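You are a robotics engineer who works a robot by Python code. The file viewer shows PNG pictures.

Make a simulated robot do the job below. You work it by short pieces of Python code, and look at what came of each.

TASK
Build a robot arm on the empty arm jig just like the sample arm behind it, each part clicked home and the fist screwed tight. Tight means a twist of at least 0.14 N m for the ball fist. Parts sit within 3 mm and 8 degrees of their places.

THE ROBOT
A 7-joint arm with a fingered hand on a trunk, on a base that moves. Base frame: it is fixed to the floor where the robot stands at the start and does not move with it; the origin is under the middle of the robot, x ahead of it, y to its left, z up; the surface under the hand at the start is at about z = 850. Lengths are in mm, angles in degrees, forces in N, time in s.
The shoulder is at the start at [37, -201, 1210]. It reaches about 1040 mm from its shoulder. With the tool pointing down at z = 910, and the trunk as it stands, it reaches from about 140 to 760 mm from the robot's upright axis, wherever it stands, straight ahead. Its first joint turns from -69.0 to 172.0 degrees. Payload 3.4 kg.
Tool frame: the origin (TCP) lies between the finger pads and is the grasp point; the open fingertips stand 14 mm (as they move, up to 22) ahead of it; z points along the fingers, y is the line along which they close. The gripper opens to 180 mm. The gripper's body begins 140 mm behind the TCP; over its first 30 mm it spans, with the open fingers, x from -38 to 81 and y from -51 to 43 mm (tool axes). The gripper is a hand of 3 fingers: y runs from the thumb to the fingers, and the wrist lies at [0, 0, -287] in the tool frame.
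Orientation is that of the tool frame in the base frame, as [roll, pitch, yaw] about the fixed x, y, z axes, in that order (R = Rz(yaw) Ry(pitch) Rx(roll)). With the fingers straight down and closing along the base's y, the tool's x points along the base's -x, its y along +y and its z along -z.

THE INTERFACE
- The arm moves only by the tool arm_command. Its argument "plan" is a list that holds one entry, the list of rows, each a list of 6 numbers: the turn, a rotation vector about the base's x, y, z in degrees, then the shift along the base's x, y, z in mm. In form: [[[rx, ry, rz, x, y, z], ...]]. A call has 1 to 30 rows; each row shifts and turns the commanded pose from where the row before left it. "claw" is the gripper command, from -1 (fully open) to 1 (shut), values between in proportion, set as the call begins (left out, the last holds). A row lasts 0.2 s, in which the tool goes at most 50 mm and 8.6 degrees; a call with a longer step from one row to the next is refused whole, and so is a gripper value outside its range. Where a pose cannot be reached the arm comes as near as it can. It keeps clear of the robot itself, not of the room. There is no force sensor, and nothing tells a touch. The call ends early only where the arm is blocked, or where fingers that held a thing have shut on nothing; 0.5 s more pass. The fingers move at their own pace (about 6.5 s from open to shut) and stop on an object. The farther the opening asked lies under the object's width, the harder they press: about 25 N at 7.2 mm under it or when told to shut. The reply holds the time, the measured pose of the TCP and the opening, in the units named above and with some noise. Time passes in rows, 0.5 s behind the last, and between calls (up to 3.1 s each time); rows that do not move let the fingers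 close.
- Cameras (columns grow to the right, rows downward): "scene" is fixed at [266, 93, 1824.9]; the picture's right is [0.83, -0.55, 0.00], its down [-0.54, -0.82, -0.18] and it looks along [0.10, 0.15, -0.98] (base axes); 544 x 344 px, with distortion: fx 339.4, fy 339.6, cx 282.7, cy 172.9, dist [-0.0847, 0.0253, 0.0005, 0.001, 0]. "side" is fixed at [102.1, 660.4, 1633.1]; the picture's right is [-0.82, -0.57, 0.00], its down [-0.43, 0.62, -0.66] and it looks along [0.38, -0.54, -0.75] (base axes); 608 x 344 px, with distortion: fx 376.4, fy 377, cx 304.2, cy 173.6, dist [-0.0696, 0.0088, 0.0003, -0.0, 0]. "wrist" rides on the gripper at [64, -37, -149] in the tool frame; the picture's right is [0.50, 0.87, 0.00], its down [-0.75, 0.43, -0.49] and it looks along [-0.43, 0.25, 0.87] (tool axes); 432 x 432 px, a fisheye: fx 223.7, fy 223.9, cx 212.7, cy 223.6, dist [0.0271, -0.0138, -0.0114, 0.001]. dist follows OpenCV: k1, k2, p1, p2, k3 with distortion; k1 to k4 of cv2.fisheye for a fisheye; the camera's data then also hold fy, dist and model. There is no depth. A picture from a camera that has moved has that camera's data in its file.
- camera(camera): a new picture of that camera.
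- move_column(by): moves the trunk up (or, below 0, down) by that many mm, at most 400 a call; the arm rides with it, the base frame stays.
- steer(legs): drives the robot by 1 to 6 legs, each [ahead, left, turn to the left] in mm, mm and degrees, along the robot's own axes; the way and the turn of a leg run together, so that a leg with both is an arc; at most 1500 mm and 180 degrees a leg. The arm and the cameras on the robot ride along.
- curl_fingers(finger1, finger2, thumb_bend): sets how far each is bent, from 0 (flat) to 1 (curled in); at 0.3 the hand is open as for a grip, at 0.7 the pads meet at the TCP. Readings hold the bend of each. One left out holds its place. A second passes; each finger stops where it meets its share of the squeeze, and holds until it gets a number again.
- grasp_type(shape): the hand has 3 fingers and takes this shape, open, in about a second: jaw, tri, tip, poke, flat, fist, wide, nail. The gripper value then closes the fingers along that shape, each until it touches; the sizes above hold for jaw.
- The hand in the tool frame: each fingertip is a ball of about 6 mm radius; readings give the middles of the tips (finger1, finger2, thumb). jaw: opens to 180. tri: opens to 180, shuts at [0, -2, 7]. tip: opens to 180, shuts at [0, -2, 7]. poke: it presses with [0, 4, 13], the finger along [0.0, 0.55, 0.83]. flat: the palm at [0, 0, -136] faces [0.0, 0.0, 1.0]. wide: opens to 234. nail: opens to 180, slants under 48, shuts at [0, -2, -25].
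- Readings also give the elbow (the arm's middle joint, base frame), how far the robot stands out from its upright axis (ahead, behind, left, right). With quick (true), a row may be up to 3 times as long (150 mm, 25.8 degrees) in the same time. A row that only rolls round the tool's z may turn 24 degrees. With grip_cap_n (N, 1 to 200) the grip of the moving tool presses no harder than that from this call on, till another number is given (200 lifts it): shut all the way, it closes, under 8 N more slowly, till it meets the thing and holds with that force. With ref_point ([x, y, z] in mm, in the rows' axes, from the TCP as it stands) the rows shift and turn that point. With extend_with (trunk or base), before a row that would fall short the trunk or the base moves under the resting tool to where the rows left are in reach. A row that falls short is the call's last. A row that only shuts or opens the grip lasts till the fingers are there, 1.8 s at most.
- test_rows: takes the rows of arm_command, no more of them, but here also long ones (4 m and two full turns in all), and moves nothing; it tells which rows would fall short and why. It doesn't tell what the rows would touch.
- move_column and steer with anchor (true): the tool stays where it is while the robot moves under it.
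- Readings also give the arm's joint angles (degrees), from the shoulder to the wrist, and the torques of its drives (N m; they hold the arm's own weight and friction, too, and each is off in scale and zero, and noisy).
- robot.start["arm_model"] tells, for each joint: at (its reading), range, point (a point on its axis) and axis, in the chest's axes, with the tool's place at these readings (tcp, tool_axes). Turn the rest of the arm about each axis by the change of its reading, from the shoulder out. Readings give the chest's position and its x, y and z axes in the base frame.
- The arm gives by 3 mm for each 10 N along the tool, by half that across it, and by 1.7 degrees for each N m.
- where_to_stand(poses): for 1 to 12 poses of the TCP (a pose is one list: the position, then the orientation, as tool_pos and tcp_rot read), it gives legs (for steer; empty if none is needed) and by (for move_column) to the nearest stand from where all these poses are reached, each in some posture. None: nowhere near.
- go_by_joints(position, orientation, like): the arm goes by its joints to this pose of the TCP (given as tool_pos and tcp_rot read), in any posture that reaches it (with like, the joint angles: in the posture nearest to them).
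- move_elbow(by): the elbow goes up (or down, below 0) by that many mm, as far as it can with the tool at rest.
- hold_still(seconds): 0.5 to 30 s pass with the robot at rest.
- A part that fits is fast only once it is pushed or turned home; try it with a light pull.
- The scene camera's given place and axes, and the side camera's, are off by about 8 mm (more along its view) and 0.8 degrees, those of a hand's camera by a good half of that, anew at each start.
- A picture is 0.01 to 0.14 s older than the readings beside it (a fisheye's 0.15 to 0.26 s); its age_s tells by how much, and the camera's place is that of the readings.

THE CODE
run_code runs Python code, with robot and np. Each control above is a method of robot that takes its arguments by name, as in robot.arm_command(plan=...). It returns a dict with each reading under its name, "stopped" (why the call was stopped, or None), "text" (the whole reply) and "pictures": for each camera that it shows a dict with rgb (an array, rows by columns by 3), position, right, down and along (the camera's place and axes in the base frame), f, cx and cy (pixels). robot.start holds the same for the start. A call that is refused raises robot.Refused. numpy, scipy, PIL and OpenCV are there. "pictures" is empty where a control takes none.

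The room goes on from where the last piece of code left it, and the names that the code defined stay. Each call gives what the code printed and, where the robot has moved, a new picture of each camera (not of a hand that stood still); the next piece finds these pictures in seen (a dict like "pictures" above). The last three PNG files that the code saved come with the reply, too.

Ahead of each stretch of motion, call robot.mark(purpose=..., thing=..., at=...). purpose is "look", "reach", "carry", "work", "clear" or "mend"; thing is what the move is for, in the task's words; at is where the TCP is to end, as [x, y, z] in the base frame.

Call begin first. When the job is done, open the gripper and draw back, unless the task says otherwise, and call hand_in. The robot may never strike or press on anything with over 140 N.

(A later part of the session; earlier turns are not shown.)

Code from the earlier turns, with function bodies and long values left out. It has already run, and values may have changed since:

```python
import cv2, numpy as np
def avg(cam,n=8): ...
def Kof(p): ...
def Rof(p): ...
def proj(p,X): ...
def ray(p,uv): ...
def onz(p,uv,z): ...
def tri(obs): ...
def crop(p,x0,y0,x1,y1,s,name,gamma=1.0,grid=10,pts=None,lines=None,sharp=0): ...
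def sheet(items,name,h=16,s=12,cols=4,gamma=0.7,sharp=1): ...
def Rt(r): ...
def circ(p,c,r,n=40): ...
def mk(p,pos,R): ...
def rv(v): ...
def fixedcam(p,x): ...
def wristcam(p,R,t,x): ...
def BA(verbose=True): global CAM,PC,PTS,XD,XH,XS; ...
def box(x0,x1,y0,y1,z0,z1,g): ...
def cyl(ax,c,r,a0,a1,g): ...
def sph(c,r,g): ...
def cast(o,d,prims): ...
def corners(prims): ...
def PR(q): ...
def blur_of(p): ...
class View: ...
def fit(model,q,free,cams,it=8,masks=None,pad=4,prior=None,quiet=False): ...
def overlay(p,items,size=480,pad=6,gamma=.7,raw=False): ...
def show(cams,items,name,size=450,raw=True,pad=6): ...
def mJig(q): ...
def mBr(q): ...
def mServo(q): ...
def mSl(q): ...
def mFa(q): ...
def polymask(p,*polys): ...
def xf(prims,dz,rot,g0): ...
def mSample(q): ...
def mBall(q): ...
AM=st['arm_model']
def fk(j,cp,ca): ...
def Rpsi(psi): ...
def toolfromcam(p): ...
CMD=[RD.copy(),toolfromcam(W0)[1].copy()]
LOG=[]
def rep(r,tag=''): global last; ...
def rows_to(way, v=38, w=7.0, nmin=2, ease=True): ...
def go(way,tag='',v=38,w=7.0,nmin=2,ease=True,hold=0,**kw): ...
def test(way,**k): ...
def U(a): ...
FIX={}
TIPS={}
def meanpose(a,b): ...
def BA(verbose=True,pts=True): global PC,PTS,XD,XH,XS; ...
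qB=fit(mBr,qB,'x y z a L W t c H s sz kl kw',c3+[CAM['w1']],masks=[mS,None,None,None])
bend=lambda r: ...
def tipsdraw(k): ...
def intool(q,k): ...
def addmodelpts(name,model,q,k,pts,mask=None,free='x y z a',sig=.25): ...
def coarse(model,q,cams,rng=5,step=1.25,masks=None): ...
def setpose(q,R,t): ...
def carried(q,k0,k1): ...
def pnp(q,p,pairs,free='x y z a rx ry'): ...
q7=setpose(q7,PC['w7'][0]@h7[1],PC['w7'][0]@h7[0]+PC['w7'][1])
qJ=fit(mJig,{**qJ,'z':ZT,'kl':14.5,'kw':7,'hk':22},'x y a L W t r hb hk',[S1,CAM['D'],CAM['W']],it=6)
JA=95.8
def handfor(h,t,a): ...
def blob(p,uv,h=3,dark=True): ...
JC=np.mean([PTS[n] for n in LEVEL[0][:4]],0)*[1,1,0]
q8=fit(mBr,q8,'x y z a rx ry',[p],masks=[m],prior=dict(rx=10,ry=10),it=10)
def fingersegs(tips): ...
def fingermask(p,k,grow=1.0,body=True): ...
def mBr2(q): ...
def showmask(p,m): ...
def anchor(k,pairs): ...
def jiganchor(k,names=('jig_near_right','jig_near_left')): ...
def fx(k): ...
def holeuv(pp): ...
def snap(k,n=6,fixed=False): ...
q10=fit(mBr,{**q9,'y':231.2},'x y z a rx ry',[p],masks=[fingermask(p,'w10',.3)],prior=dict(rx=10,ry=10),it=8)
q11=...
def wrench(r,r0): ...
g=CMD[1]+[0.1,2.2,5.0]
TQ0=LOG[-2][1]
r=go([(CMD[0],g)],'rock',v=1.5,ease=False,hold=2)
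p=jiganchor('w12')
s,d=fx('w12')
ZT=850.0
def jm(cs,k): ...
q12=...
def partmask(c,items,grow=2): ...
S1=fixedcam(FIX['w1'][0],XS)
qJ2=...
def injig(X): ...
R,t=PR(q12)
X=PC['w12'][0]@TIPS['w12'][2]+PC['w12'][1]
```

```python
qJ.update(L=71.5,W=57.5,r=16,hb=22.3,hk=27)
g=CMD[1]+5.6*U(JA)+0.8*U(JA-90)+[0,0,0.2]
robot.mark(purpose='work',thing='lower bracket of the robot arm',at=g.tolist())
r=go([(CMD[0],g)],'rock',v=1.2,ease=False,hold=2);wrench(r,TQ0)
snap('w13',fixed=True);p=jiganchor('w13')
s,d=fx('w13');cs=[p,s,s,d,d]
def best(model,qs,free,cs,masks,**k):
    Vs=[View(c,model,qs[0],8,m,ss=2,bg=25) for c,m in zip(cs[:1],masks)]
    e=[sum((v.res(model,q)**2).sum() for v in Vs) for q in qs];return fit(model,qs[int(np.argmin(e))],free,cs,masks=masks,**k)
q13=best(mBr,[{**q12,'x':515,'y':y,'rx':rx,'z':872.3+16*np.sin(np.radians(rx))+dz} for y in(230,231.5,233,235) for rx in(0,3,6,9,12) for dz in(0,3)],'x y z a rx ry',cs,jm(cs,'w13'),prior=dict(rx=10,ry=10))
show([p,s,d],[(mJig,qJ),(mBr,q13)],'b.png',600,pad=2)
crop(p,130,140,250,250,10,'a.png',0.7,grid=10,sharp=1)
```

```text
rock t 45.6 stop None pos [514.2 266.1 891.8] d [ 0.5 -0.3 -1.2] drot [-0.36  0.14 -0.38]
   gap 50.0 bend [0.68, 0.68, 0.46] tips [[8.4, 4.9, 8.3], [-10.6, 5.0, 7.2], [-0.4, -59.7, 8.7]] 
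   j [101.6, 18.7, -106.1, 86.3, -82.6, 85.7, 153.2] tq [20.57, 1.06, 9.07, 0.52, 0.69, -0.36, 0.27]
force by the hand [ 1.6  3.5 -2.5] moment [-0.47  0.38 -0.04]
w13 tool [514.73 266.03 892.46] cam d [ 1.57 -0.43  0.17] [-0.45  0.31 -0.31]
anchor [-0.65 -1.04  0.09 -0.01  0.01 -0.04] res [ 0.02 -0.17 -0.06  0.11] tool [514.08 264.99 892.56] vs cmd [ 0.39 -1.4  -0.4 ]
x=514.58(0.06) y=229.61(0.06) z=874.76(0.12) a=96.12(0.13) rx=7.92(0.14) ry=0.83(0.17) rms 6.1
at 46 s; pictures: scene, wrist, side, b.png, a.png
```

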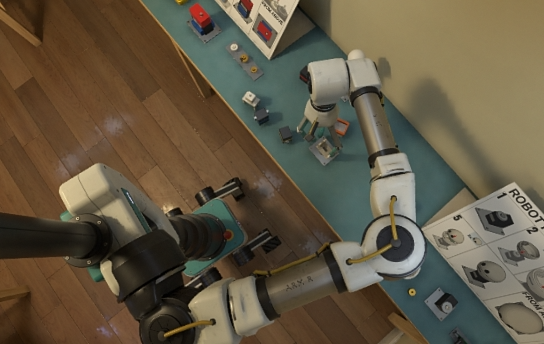

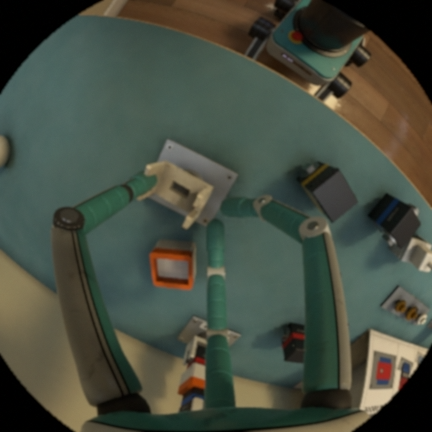

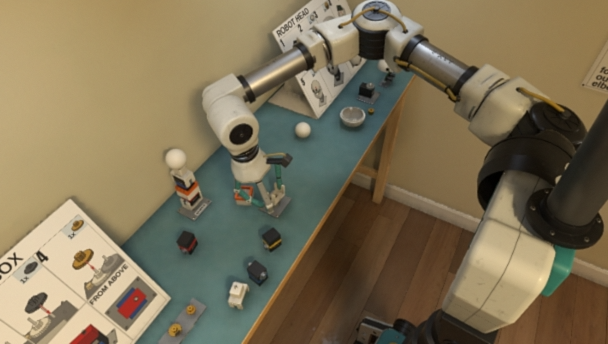

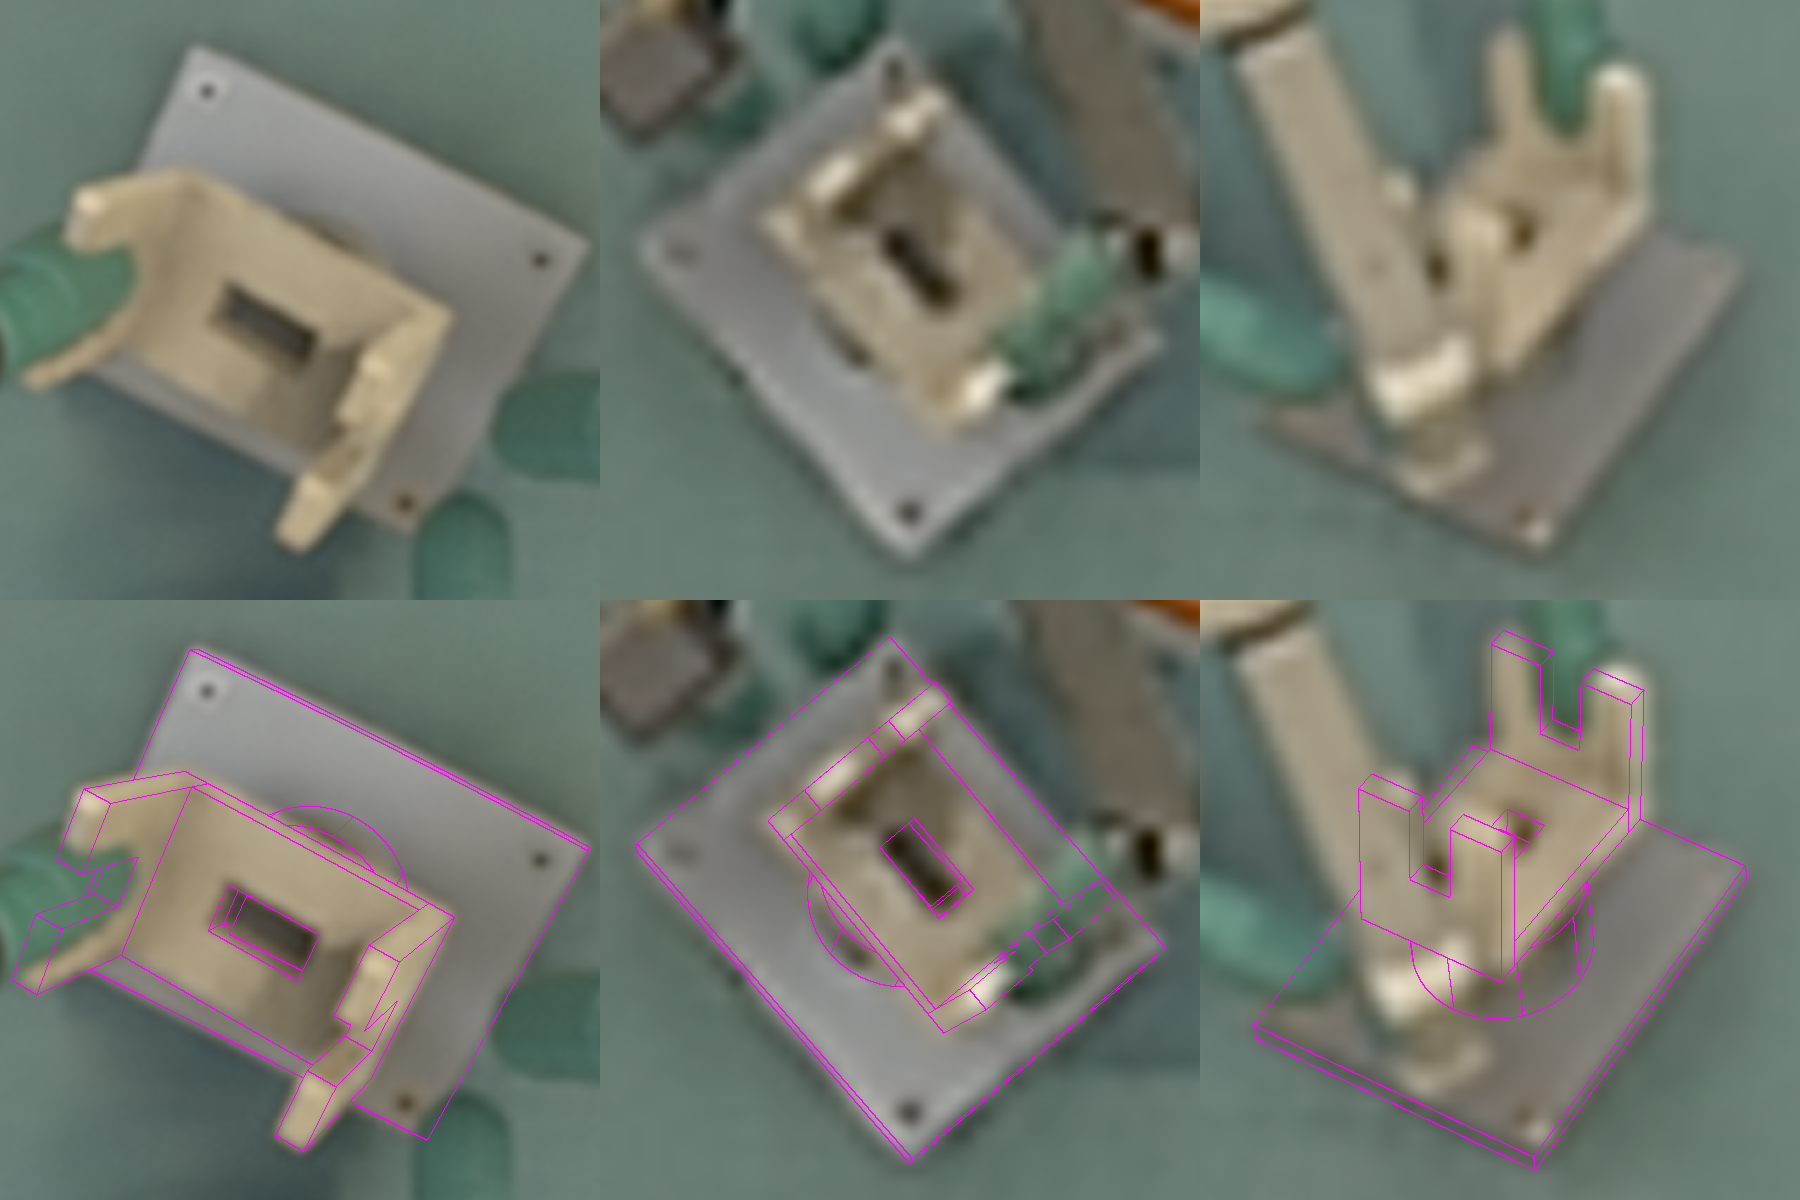

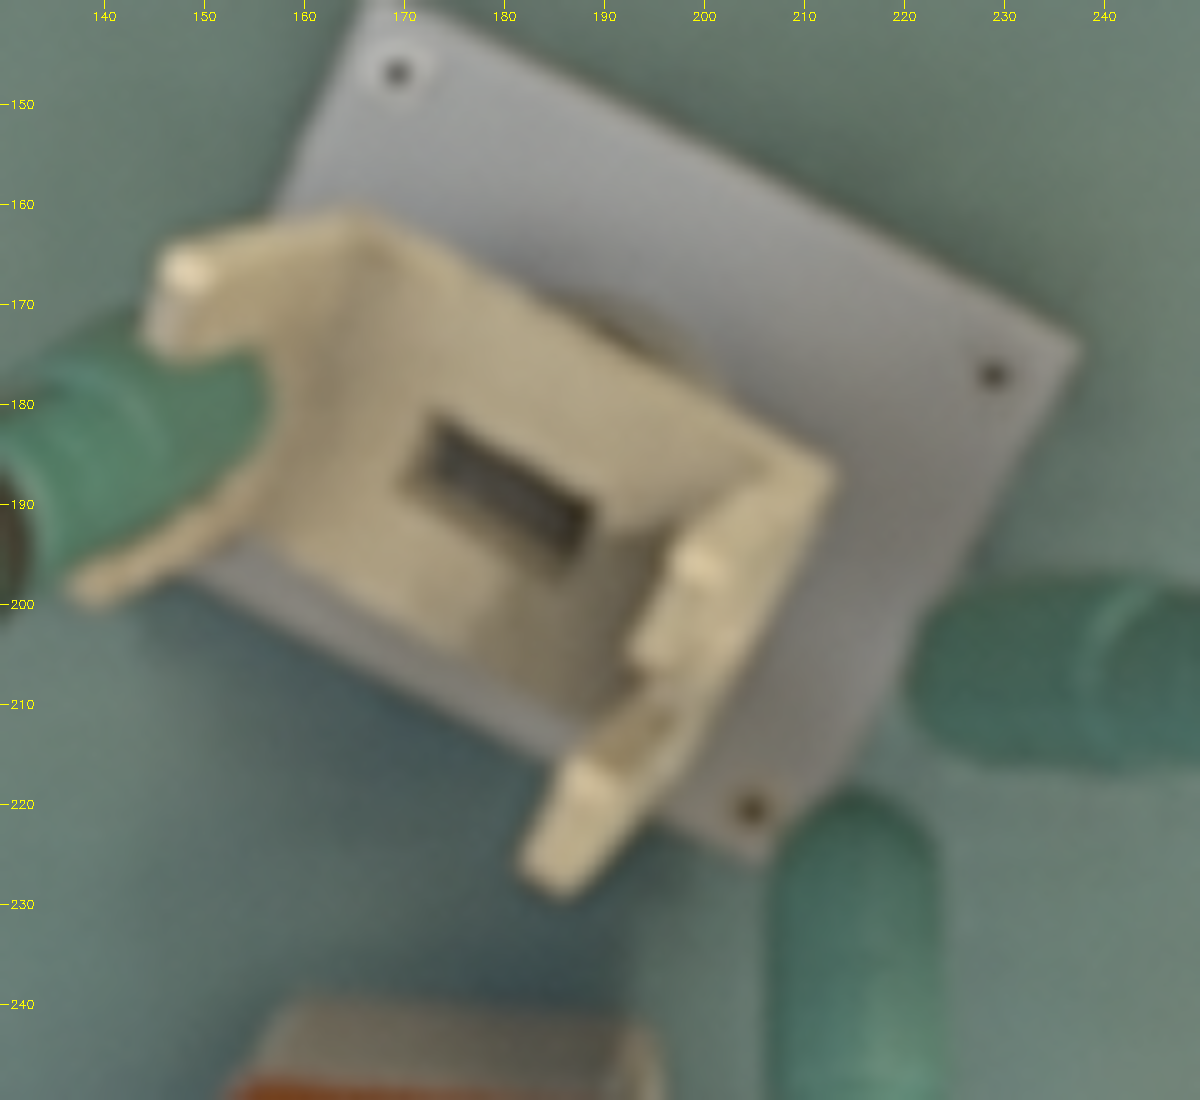

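```python
g=CMD[1]+5*U(JA)+0.3*U(JA-90)+[0,0,0.6]
robot.mark(purpose='work',thing='lower bracket of the robot arm',at=g.tolist())
r=go([(CMD[0],g)],'rock',v=1.2,ease=False,hold=2);wrench(r,TQ0)
def lookB(k,q):
    global p,s,d
    snap(k,fixed=True);p=jiganchor(k);s,d=fx(k);cs=[p,s,s,d,d]
    q=best(mBr,[q]+[{**q,'x':515,'y':y,'rx':rx,'z':872.3+16*abs(np.sin(np.radians(rx)))+dz} for y in(229.5,231,233,235) for rx in(-6,-3,0,3,6,9,12) for dz in(0,3)],'x y z a rx ry',cs,jm(cs,k),prior=dict(rx=10,ry=10))
    show([p,s,d],[(mJig,qJ),(mBr,q)],'b.png',600,pad=2)
    crop(p,125,130,245,240,10,'a.png',0.7,grid=10,sharp=1)
    R,t=PR(q);X=PC[k][0]@TIPS[k][2]+PC[k][1];print('thumb',injig(X),R.T@(X-t));return q
q14=lookB('w14',q13)
```

```text
rock t 47.1 stop None pos [514.  270.6 893.8] d [ 0.5 -0.8  0.2] drot [-0.46  0.13 -0.38]
   gap 52.1 bend [0.68, 0.68, 0.45] tips [[8.4, 4.9, 8.3], [-10.6, 5.0, 7.2], [0.1, -60.8, 7.4]] 
   j [101.7, 17.9, -106.0, 85.8, -82.4, 85.9, 153.5] tq [20.24, 1.03, 9.34, 0.72, 0.75, -0.73, 0.24]
force by the hand [ 1.6  3.9 -3.2] moment [-0.26  0.32 -0.01]
w14 tool [513.38 270.15 894.27] cam d [-0.72 -1.68  1.17] [-0.34  0.24 -0.35]
anchor [ 0.11 -0.95  0.21 -0.01  0.   -0.  ] res [-0.03 -0.05 -0.02  0.02] tool [513.49 269.21 894.48] vs cmd [ 0.   -2.18  0.92]
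x=514.62(0.06) y=229.37(0.05) z=873.86(0.11) a=97.04(0.11) rx=8.39(0.13) ry=4.69(0.16) rms 6.3
thumb [-23.14   1.64 895.78] [-17.7    2.91  24.82]
at 47 s; pictures: scene, wrist, side, b.png, a.png
```

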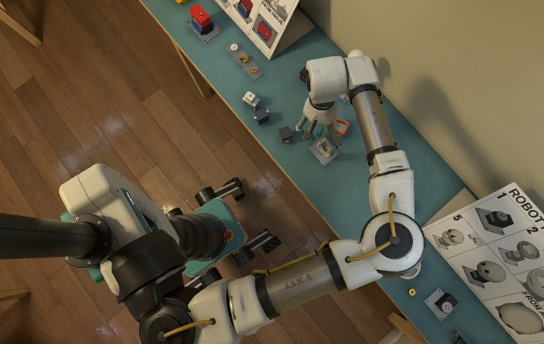

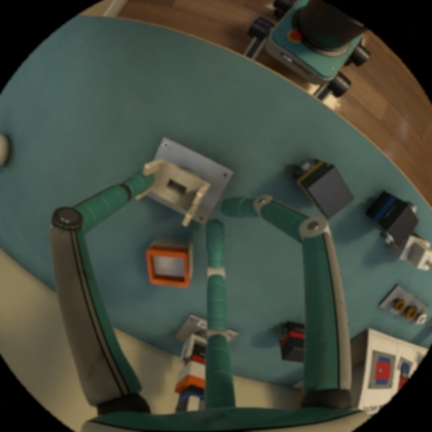

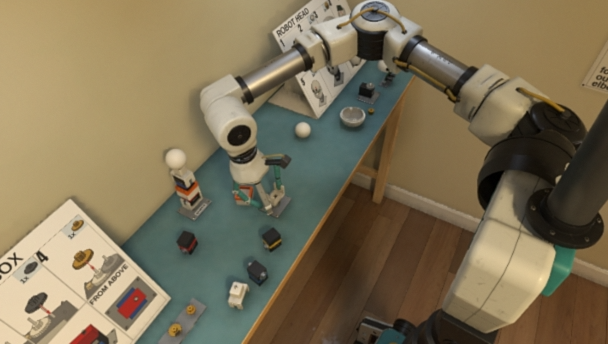

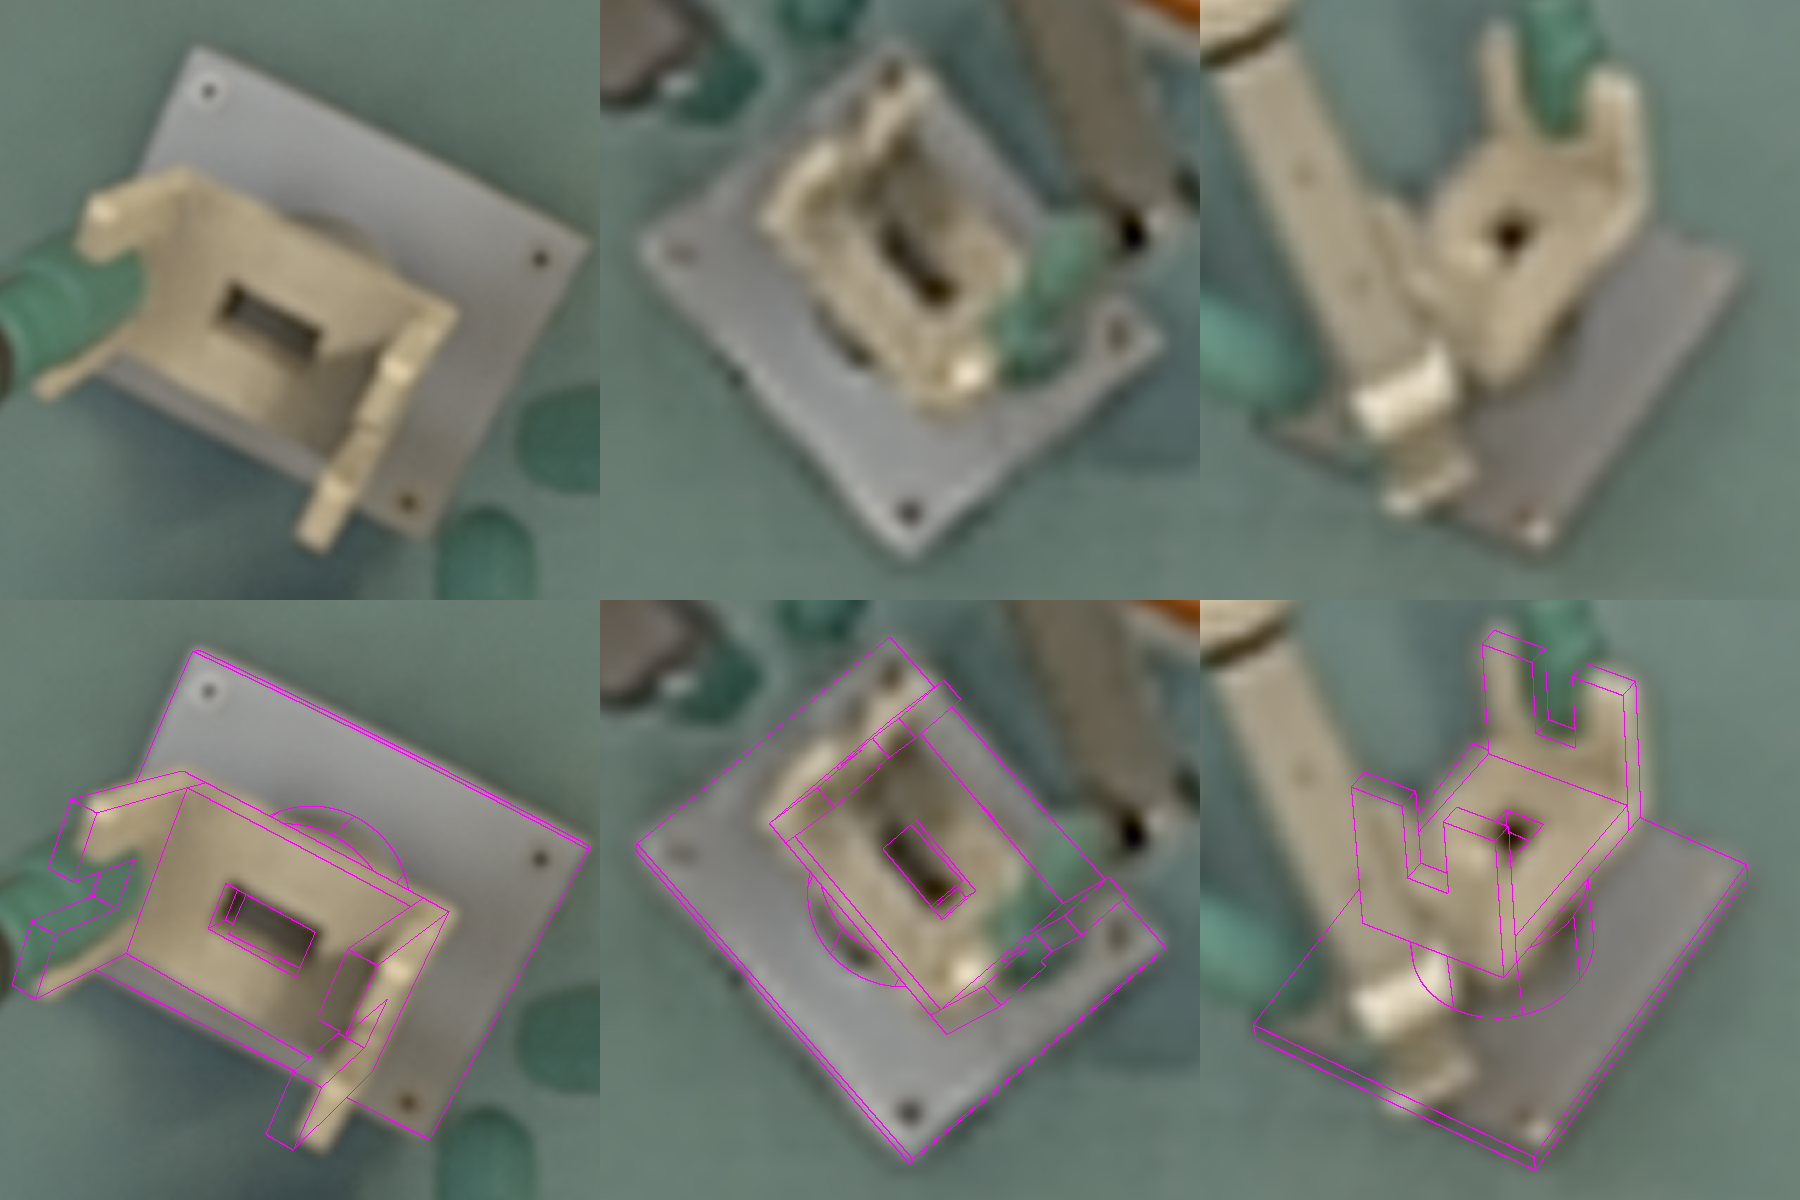

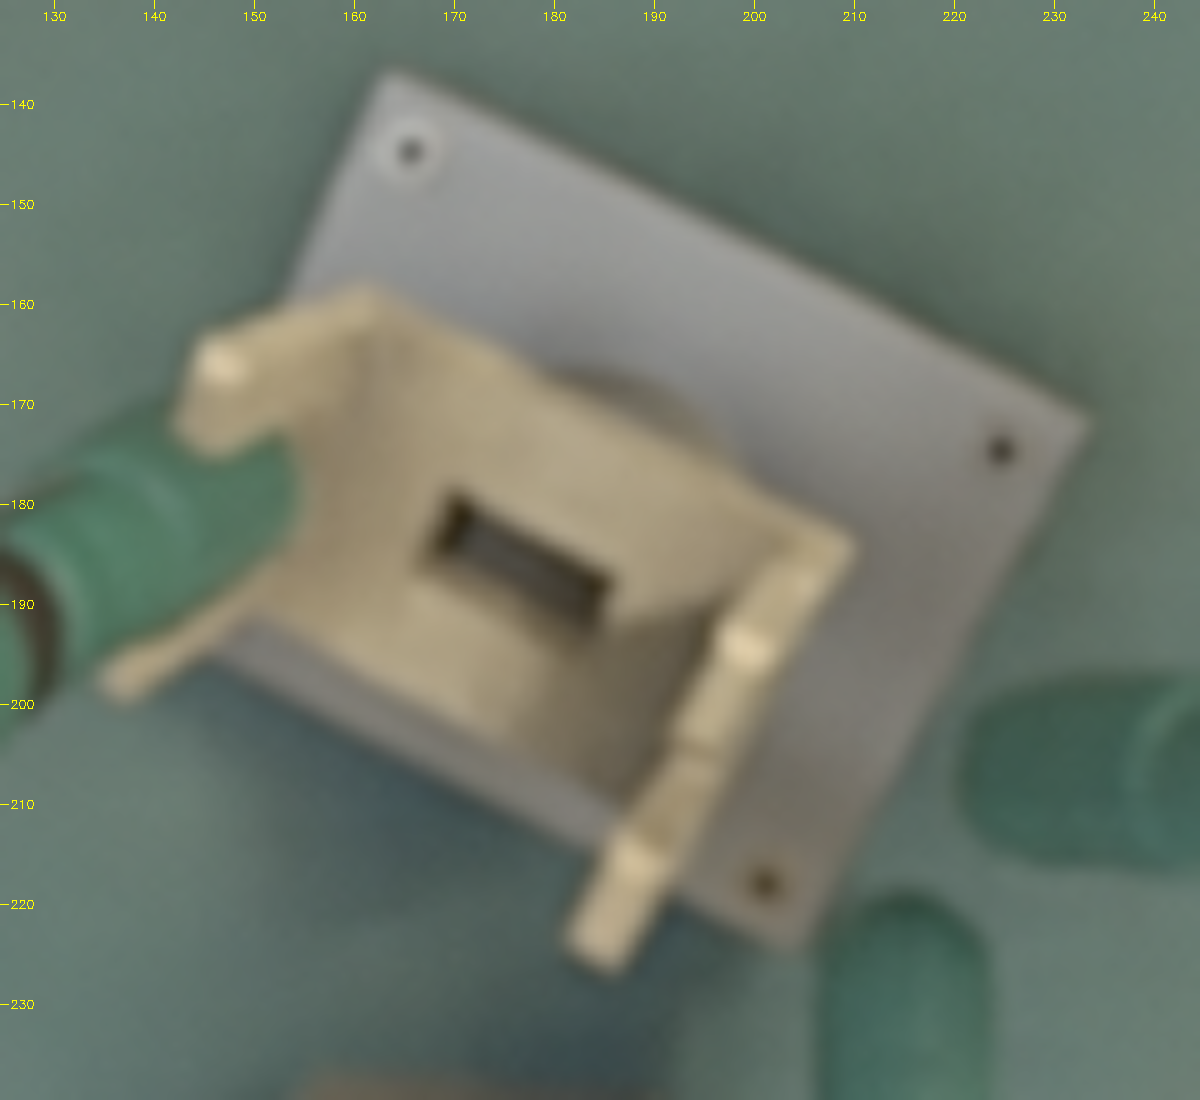

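```python
from scipy.optimize import minimize
def silfit(model,q,p,soft,mask,free='x y z a rx ry',sig=(2.5,1.2)):
    free=free.split();q=dict(q)
    for sg in sig:
        v=View(p,model,q,10,mask,ss=2);tgt=cv2.GaussianBlur(soft.astype(np.float32),(0,0),sg)[v.y0:v.y1,v.x0:v.x1].ravel()
        def F(q): return (cv2.GaussianBlur(cv2.resize((v.ids(model,q)>0).astype(np.float32),(v.w,v.h),interpolation=cv2.INTER_AREA),(0,0),sg).ravel()-tgt)*v.m
        for it in range(6):
            r_=F(q);J=np.array([(F({**q,f:q[f]+.5})-F({**q,f:q[f]-.5})) for f in free]).T
            dx=-np.linalg.solve(J.T@J+.02*np.eye(len(free)),J.T@r_);q.update({f:q[f]+e for f,e in zip(free,dx)})
    return q
def beige(p): a=p['rgb'];return np.clip(((a[...,0]-a[...,2])/(a[...,0]+a[...,2]+1)-.06)/.06,0,1)
def fitB(k,q):
    cs=[p,s,s,d,d];q=silfit(mBr,q,p,beige(p),fingermask(p,k,1.5))
    q=fit(mBr,q,'x y z a rx ry',cs,masks=jm(cs,k),prior=dict(rx=10,ry=10))
    show([p,s,d],[(mJig,qJ),(mBr,q)],'b.png',600,pad=2)
    R,t=PR(q);X=PC[k][0]@TIPS[k][2]+PC[k][1];print('thumb',injig(X),R.T@(X-t));return q
def lookB(k,q):
    global p,s,d
    snap(k,fixed=True);p=jiganchor(k);s,d=fx(k);crop(p,125,130,245,240,10,'a.png',0.7,grid=10,sharp=1);return fitB(k,q)
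q14=fitB('w14',{**q13,'rx':3,'y':230.5})
```

```text
x=514.30(0.06) y=229.69(0.06) z=875.00(0.12) a=95.44(0.13) rx=2.11(0.15) ry=0.56(0.19) rms 6.0
thumb [-23.14   1.64 895.78] [-20.93   0.68  21.58]
at 47 s; pictures: b.png
```

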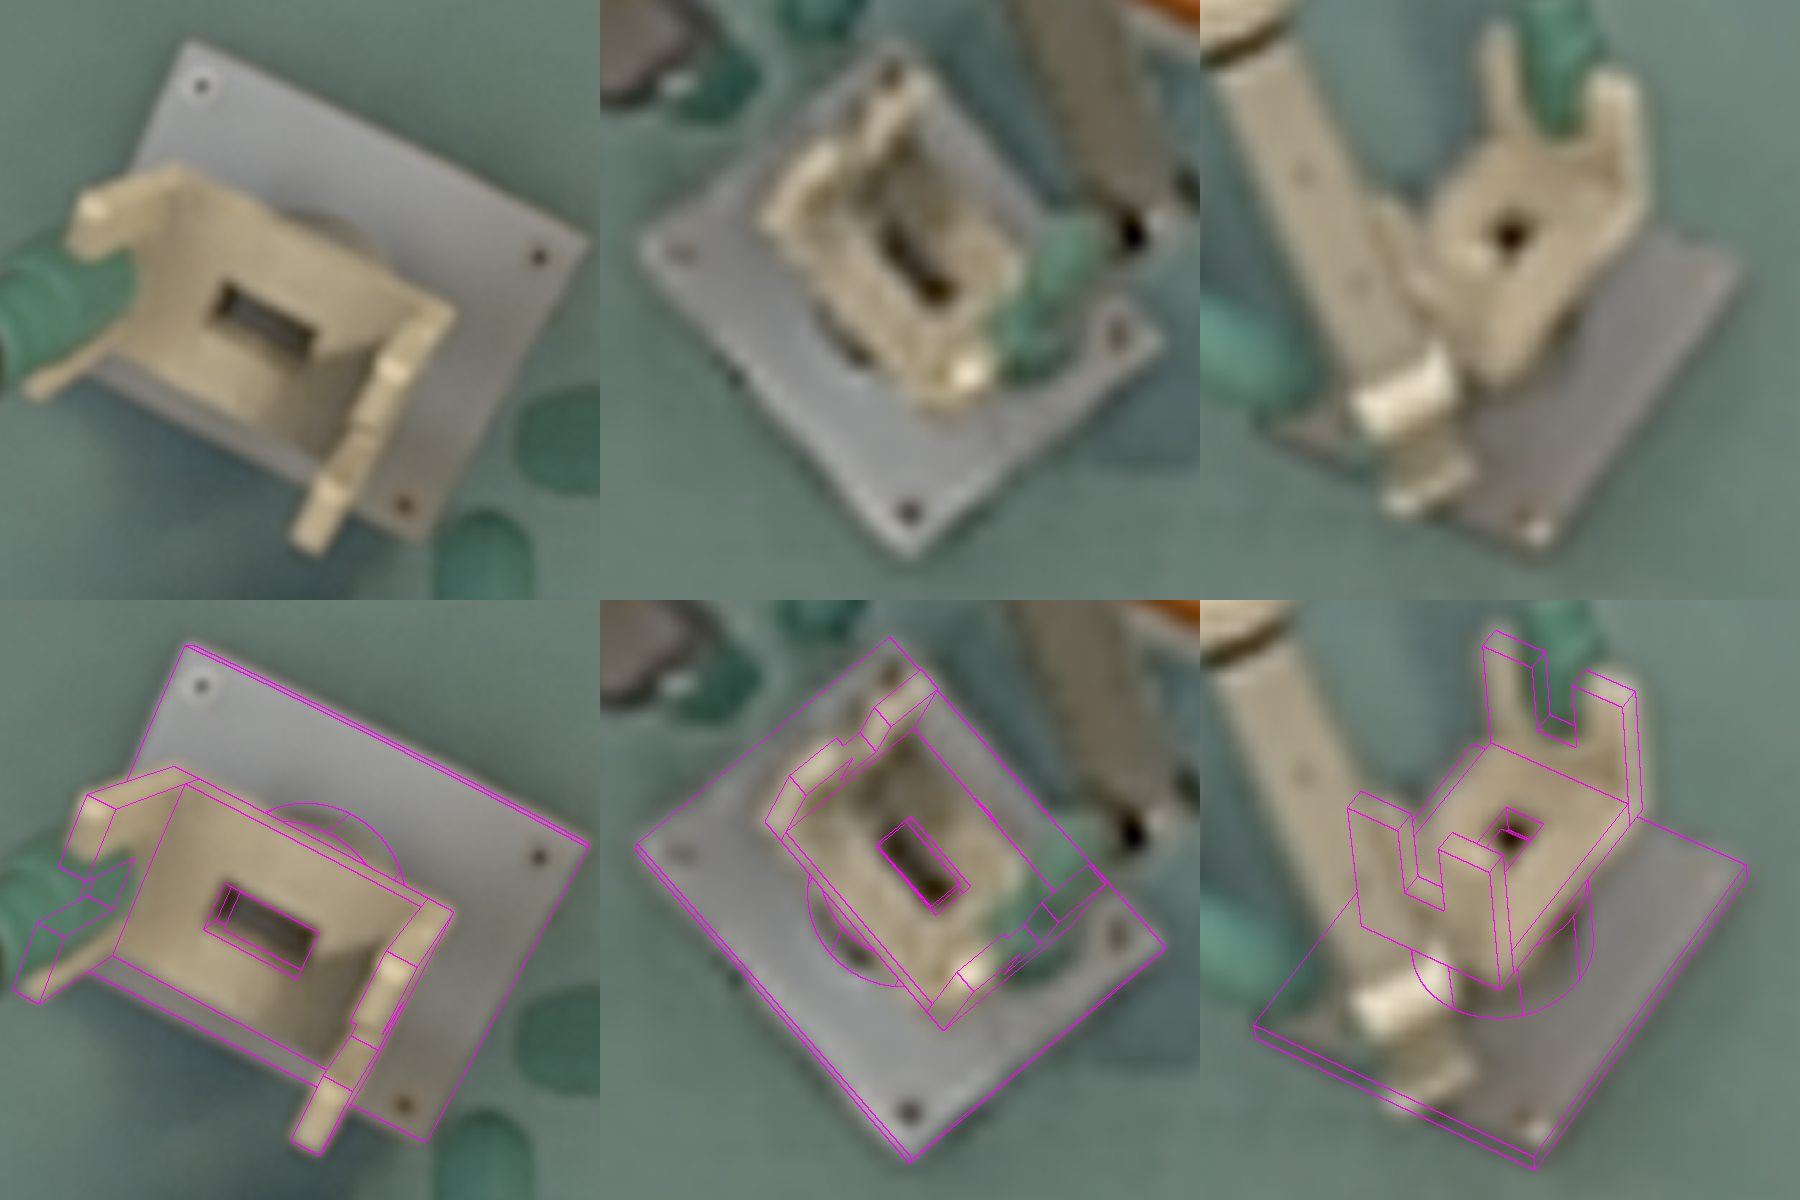

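```python
g=CMD[1]-4.2*U(JA)+0.8*U(JA-90)+[0,0,2.2]
robot.mark(purpose='mend',thing='lower bracket of the robot arm',at=g.tolist())
r=go([(CMD[0],g)],'shift',v=1.8,ease=False,hold=3);wrench(r,TQ0)
q15=lookB('w15',{**q14,'y':231,'z':876})
```

```text
shift t 48.4 stop None pos [515.1 268.6 895.2] d [ 0.4  1.3 -0.6] drot [-0.07  0.25 -0.2 ]
   gap 49.1 bend [0.68, 0.68, 0.46] tips [[8.4, 4.9, 8.3], [-10.6, 5.0, 7.2], [0.7, -58.4, 7.7]] 
   j [101.7, 18.6, -105.9, 86.1, -82.5, 85.8, 153.1] tq [21.27, 2.43, 9.11, 1.14, 0.65, -0.05, 0.23]
force by the hand [ 0.2  0.7 -1. ] moment [0.03 0.03 0.03]
w15 tool [515.01 268.3  895.19] cam d [ 0.21  0.71 -0.57] [-0.11  0.36 -0.29]
anchor [-0.28 -1.23 -1.26  0.   -0.   -0.  ] res [ 0.21  0.06 -0.24 -0.12] tool [514.73 267.06 893.94] vs cmd [ 0.02 -0.23 -1.82]
x=514.53(0.06) y=231.38(0.06) z=875.69(0.12) a=97.15(0.13) rx=5.76(0.15) ry=1.32(0.17) rms 6.1
thumb [-23.04   0.98 894.28] [-21.23   1.17  20.87]
at 48 s; pictures: scene, wrist, side, a.png, b.png
```

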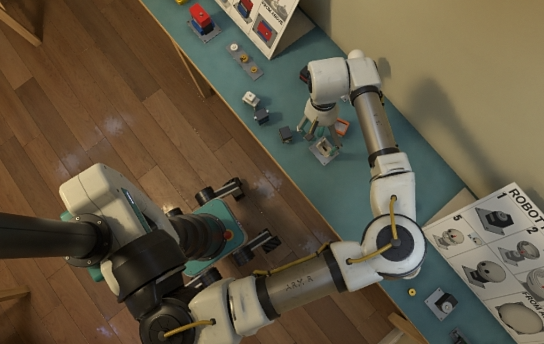

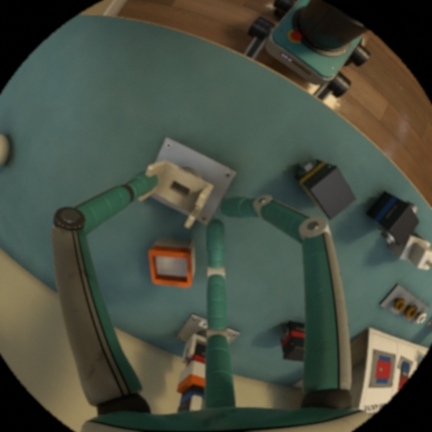

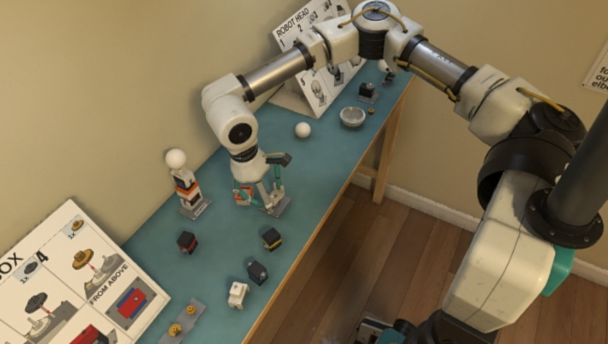

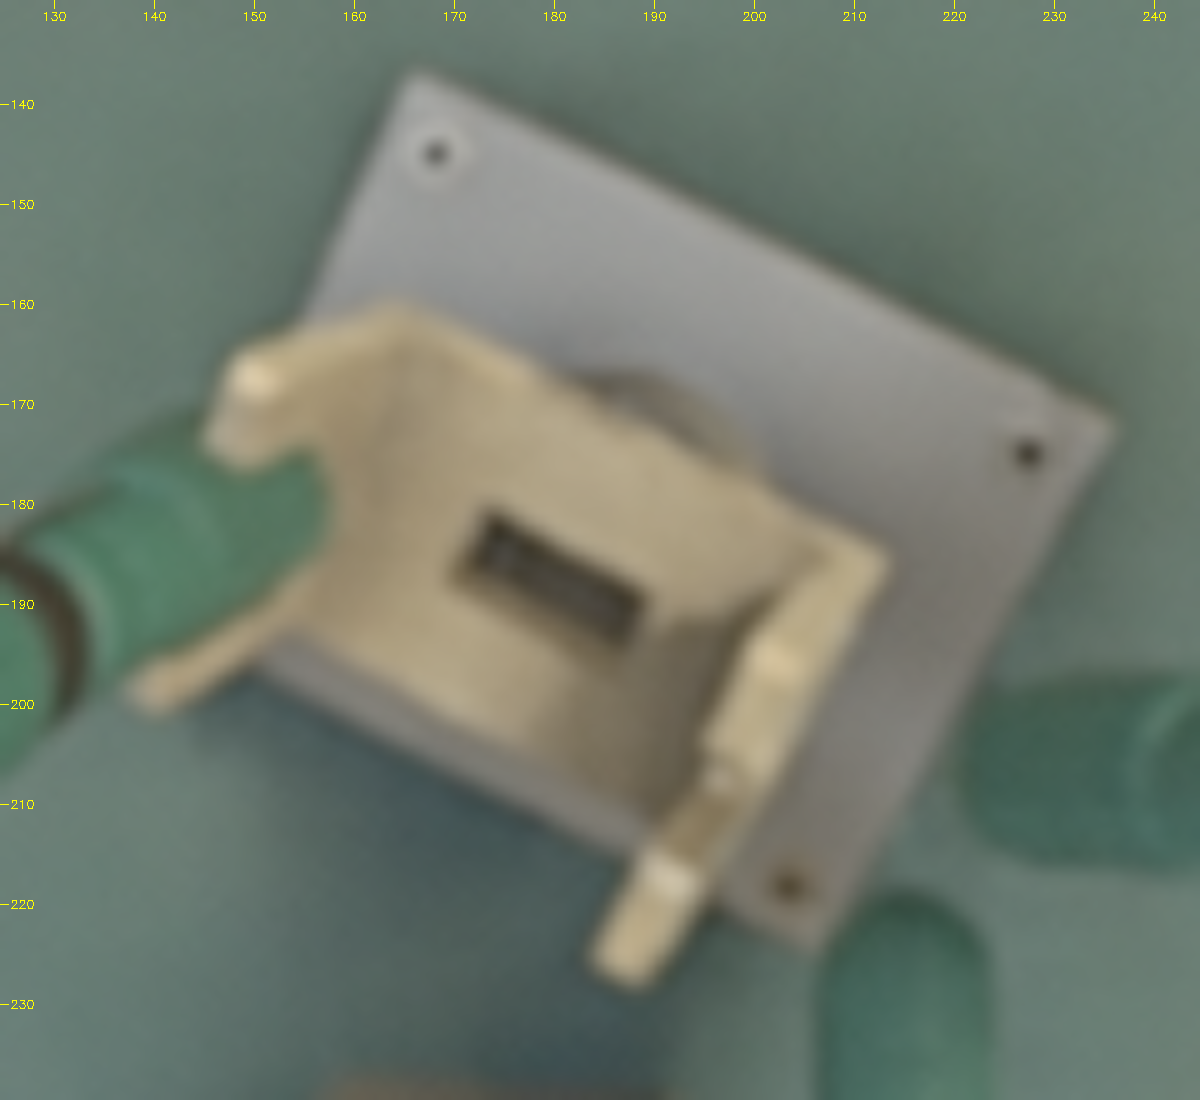

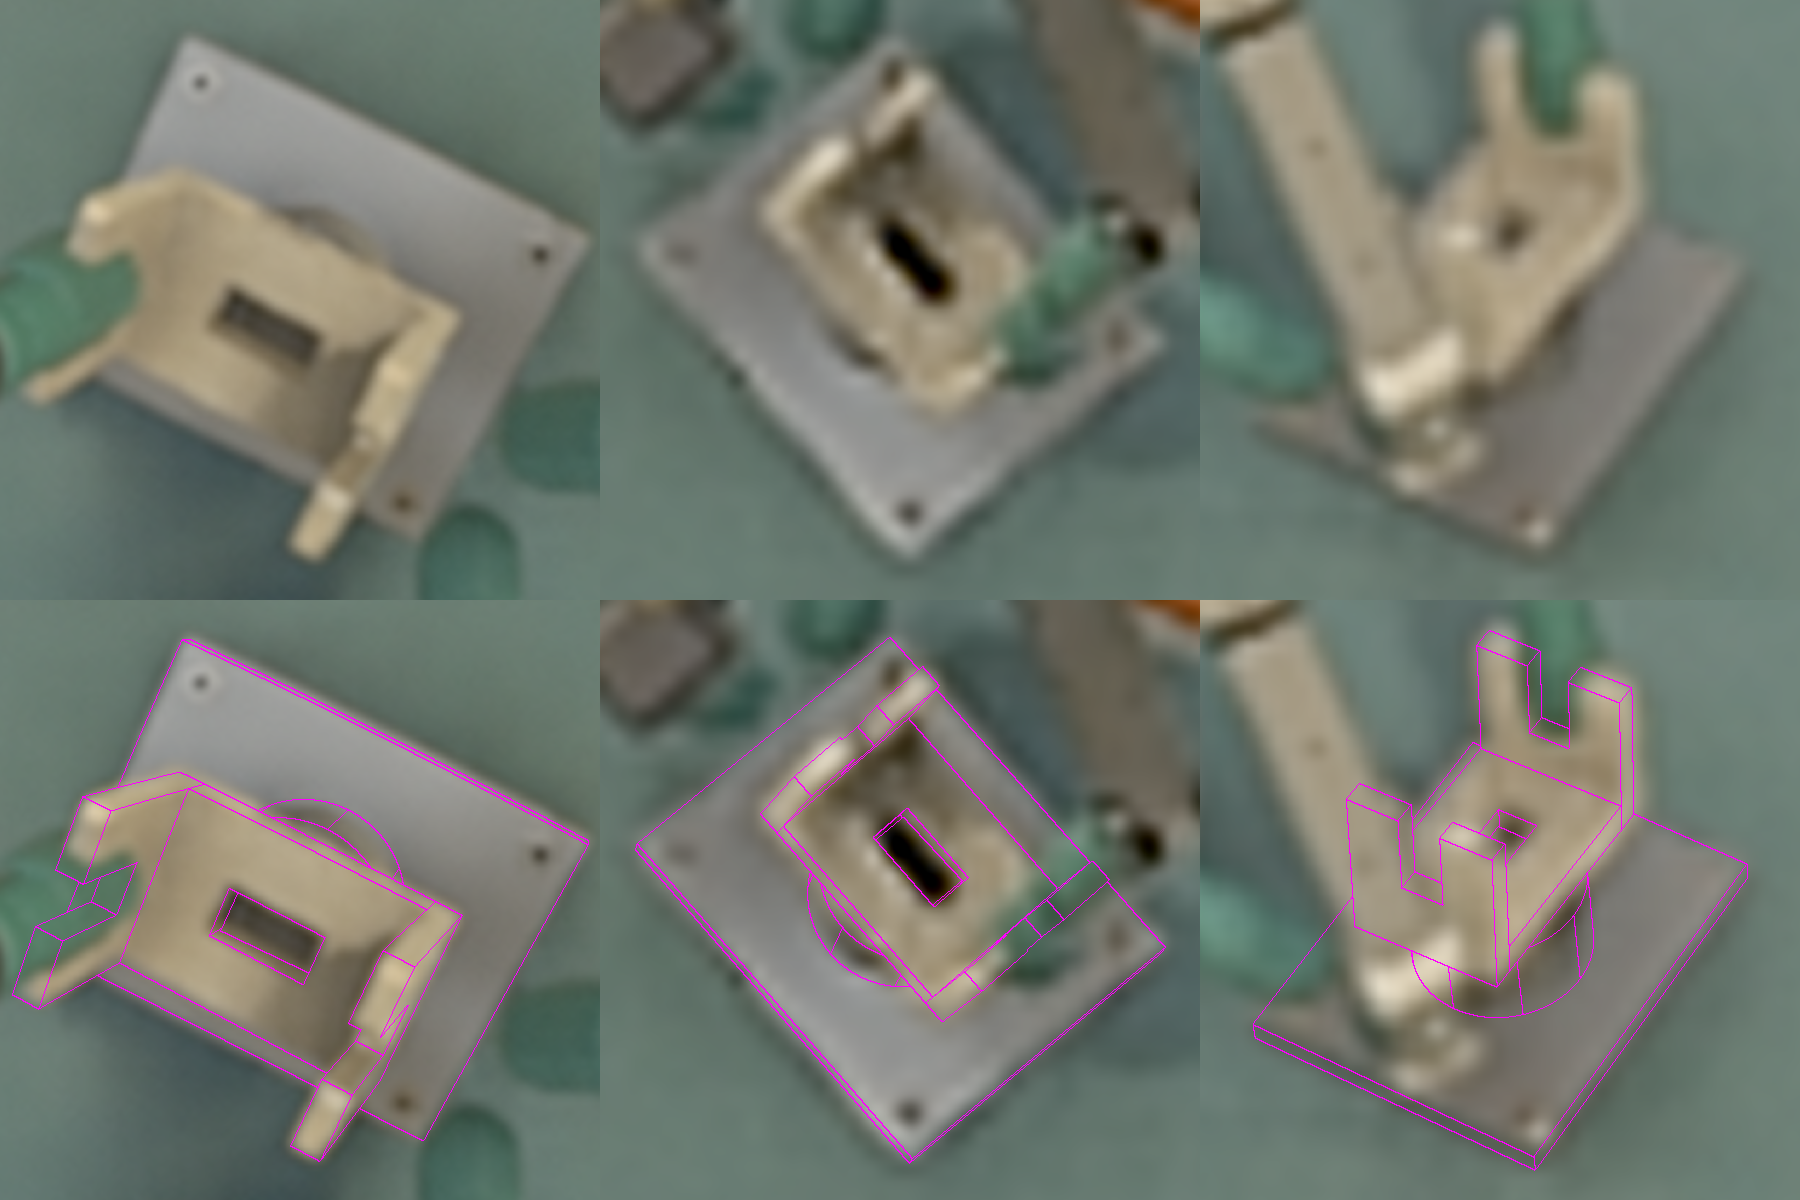

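```python
def about(c,w,dt):
    Q=rv(w);return Q@CMD[0],np.array(c)+Q@(CMD[1]-np.array(c))+np.array(dt)
w1_=(CMD[0],CMD[1]+[0,0,1.8]);w2_=about(PR(q15)[1],[-2.5,0,-1.3],[0.9,-0.9,1.8])
robot.mark(purpose='mend',thing='lower bracket of the robot arm',at=w2_[1].tolist())
r=go([w1_,w2_],'shift',v=1.8,w=2,ease=False,hold=3);wrench(r,TQ0)
q16=lookB('w16',{**q15,'x':515.3,'z':877,'rx':3})
```

```text
shift t 49.8 stop None pos [516.2 266.8 895.7] d [-0.2 -0.4 -0.3] drot [ 0.24  0.27 -0.1 ]
   gap 48.2 bend [0.68, 0.68, 0.46] tips [[8.4, 4.9, 8.3], [-10.6, 5.0, 7.2], [0.2, -56.5, 7.6]] 
   j [102.0, 16.9, -106.5, 84.7, -82.5, 87.3, 154.3] tq [22.39, 2.88, 9.13, 0.62, 0.55, 0.31, 0.29]
force by the hand [ 0.8 -0.1  0.8] moment [-0.07  0.12 -0.04]
w16 tool [516.44 267.06 895.18] cam d [ 0.24  0.1  -1.31] [0.1  0.17 0.05]
anchor [ 0.1  -0.03 -0.29  0.01 -0.   -0.01] res [ 0.07 -0.   -0.07  0.  ] tool [516.54 267.03 894.9 ] vs cmd [ 0.11 -0.18 -1.08]
x=516.57(0.05) y=231.03(0.05) z=876.22(0.11) a=94.76(0.12) rx=1.35(0.13) ry=-0.62(0.16) rms 6.2
thumb [-21.26  -0.35 897.29] [-20.48   0.43  21.54]
at 50 s; pictures: scene, wrist, side, a.png, b.png
```

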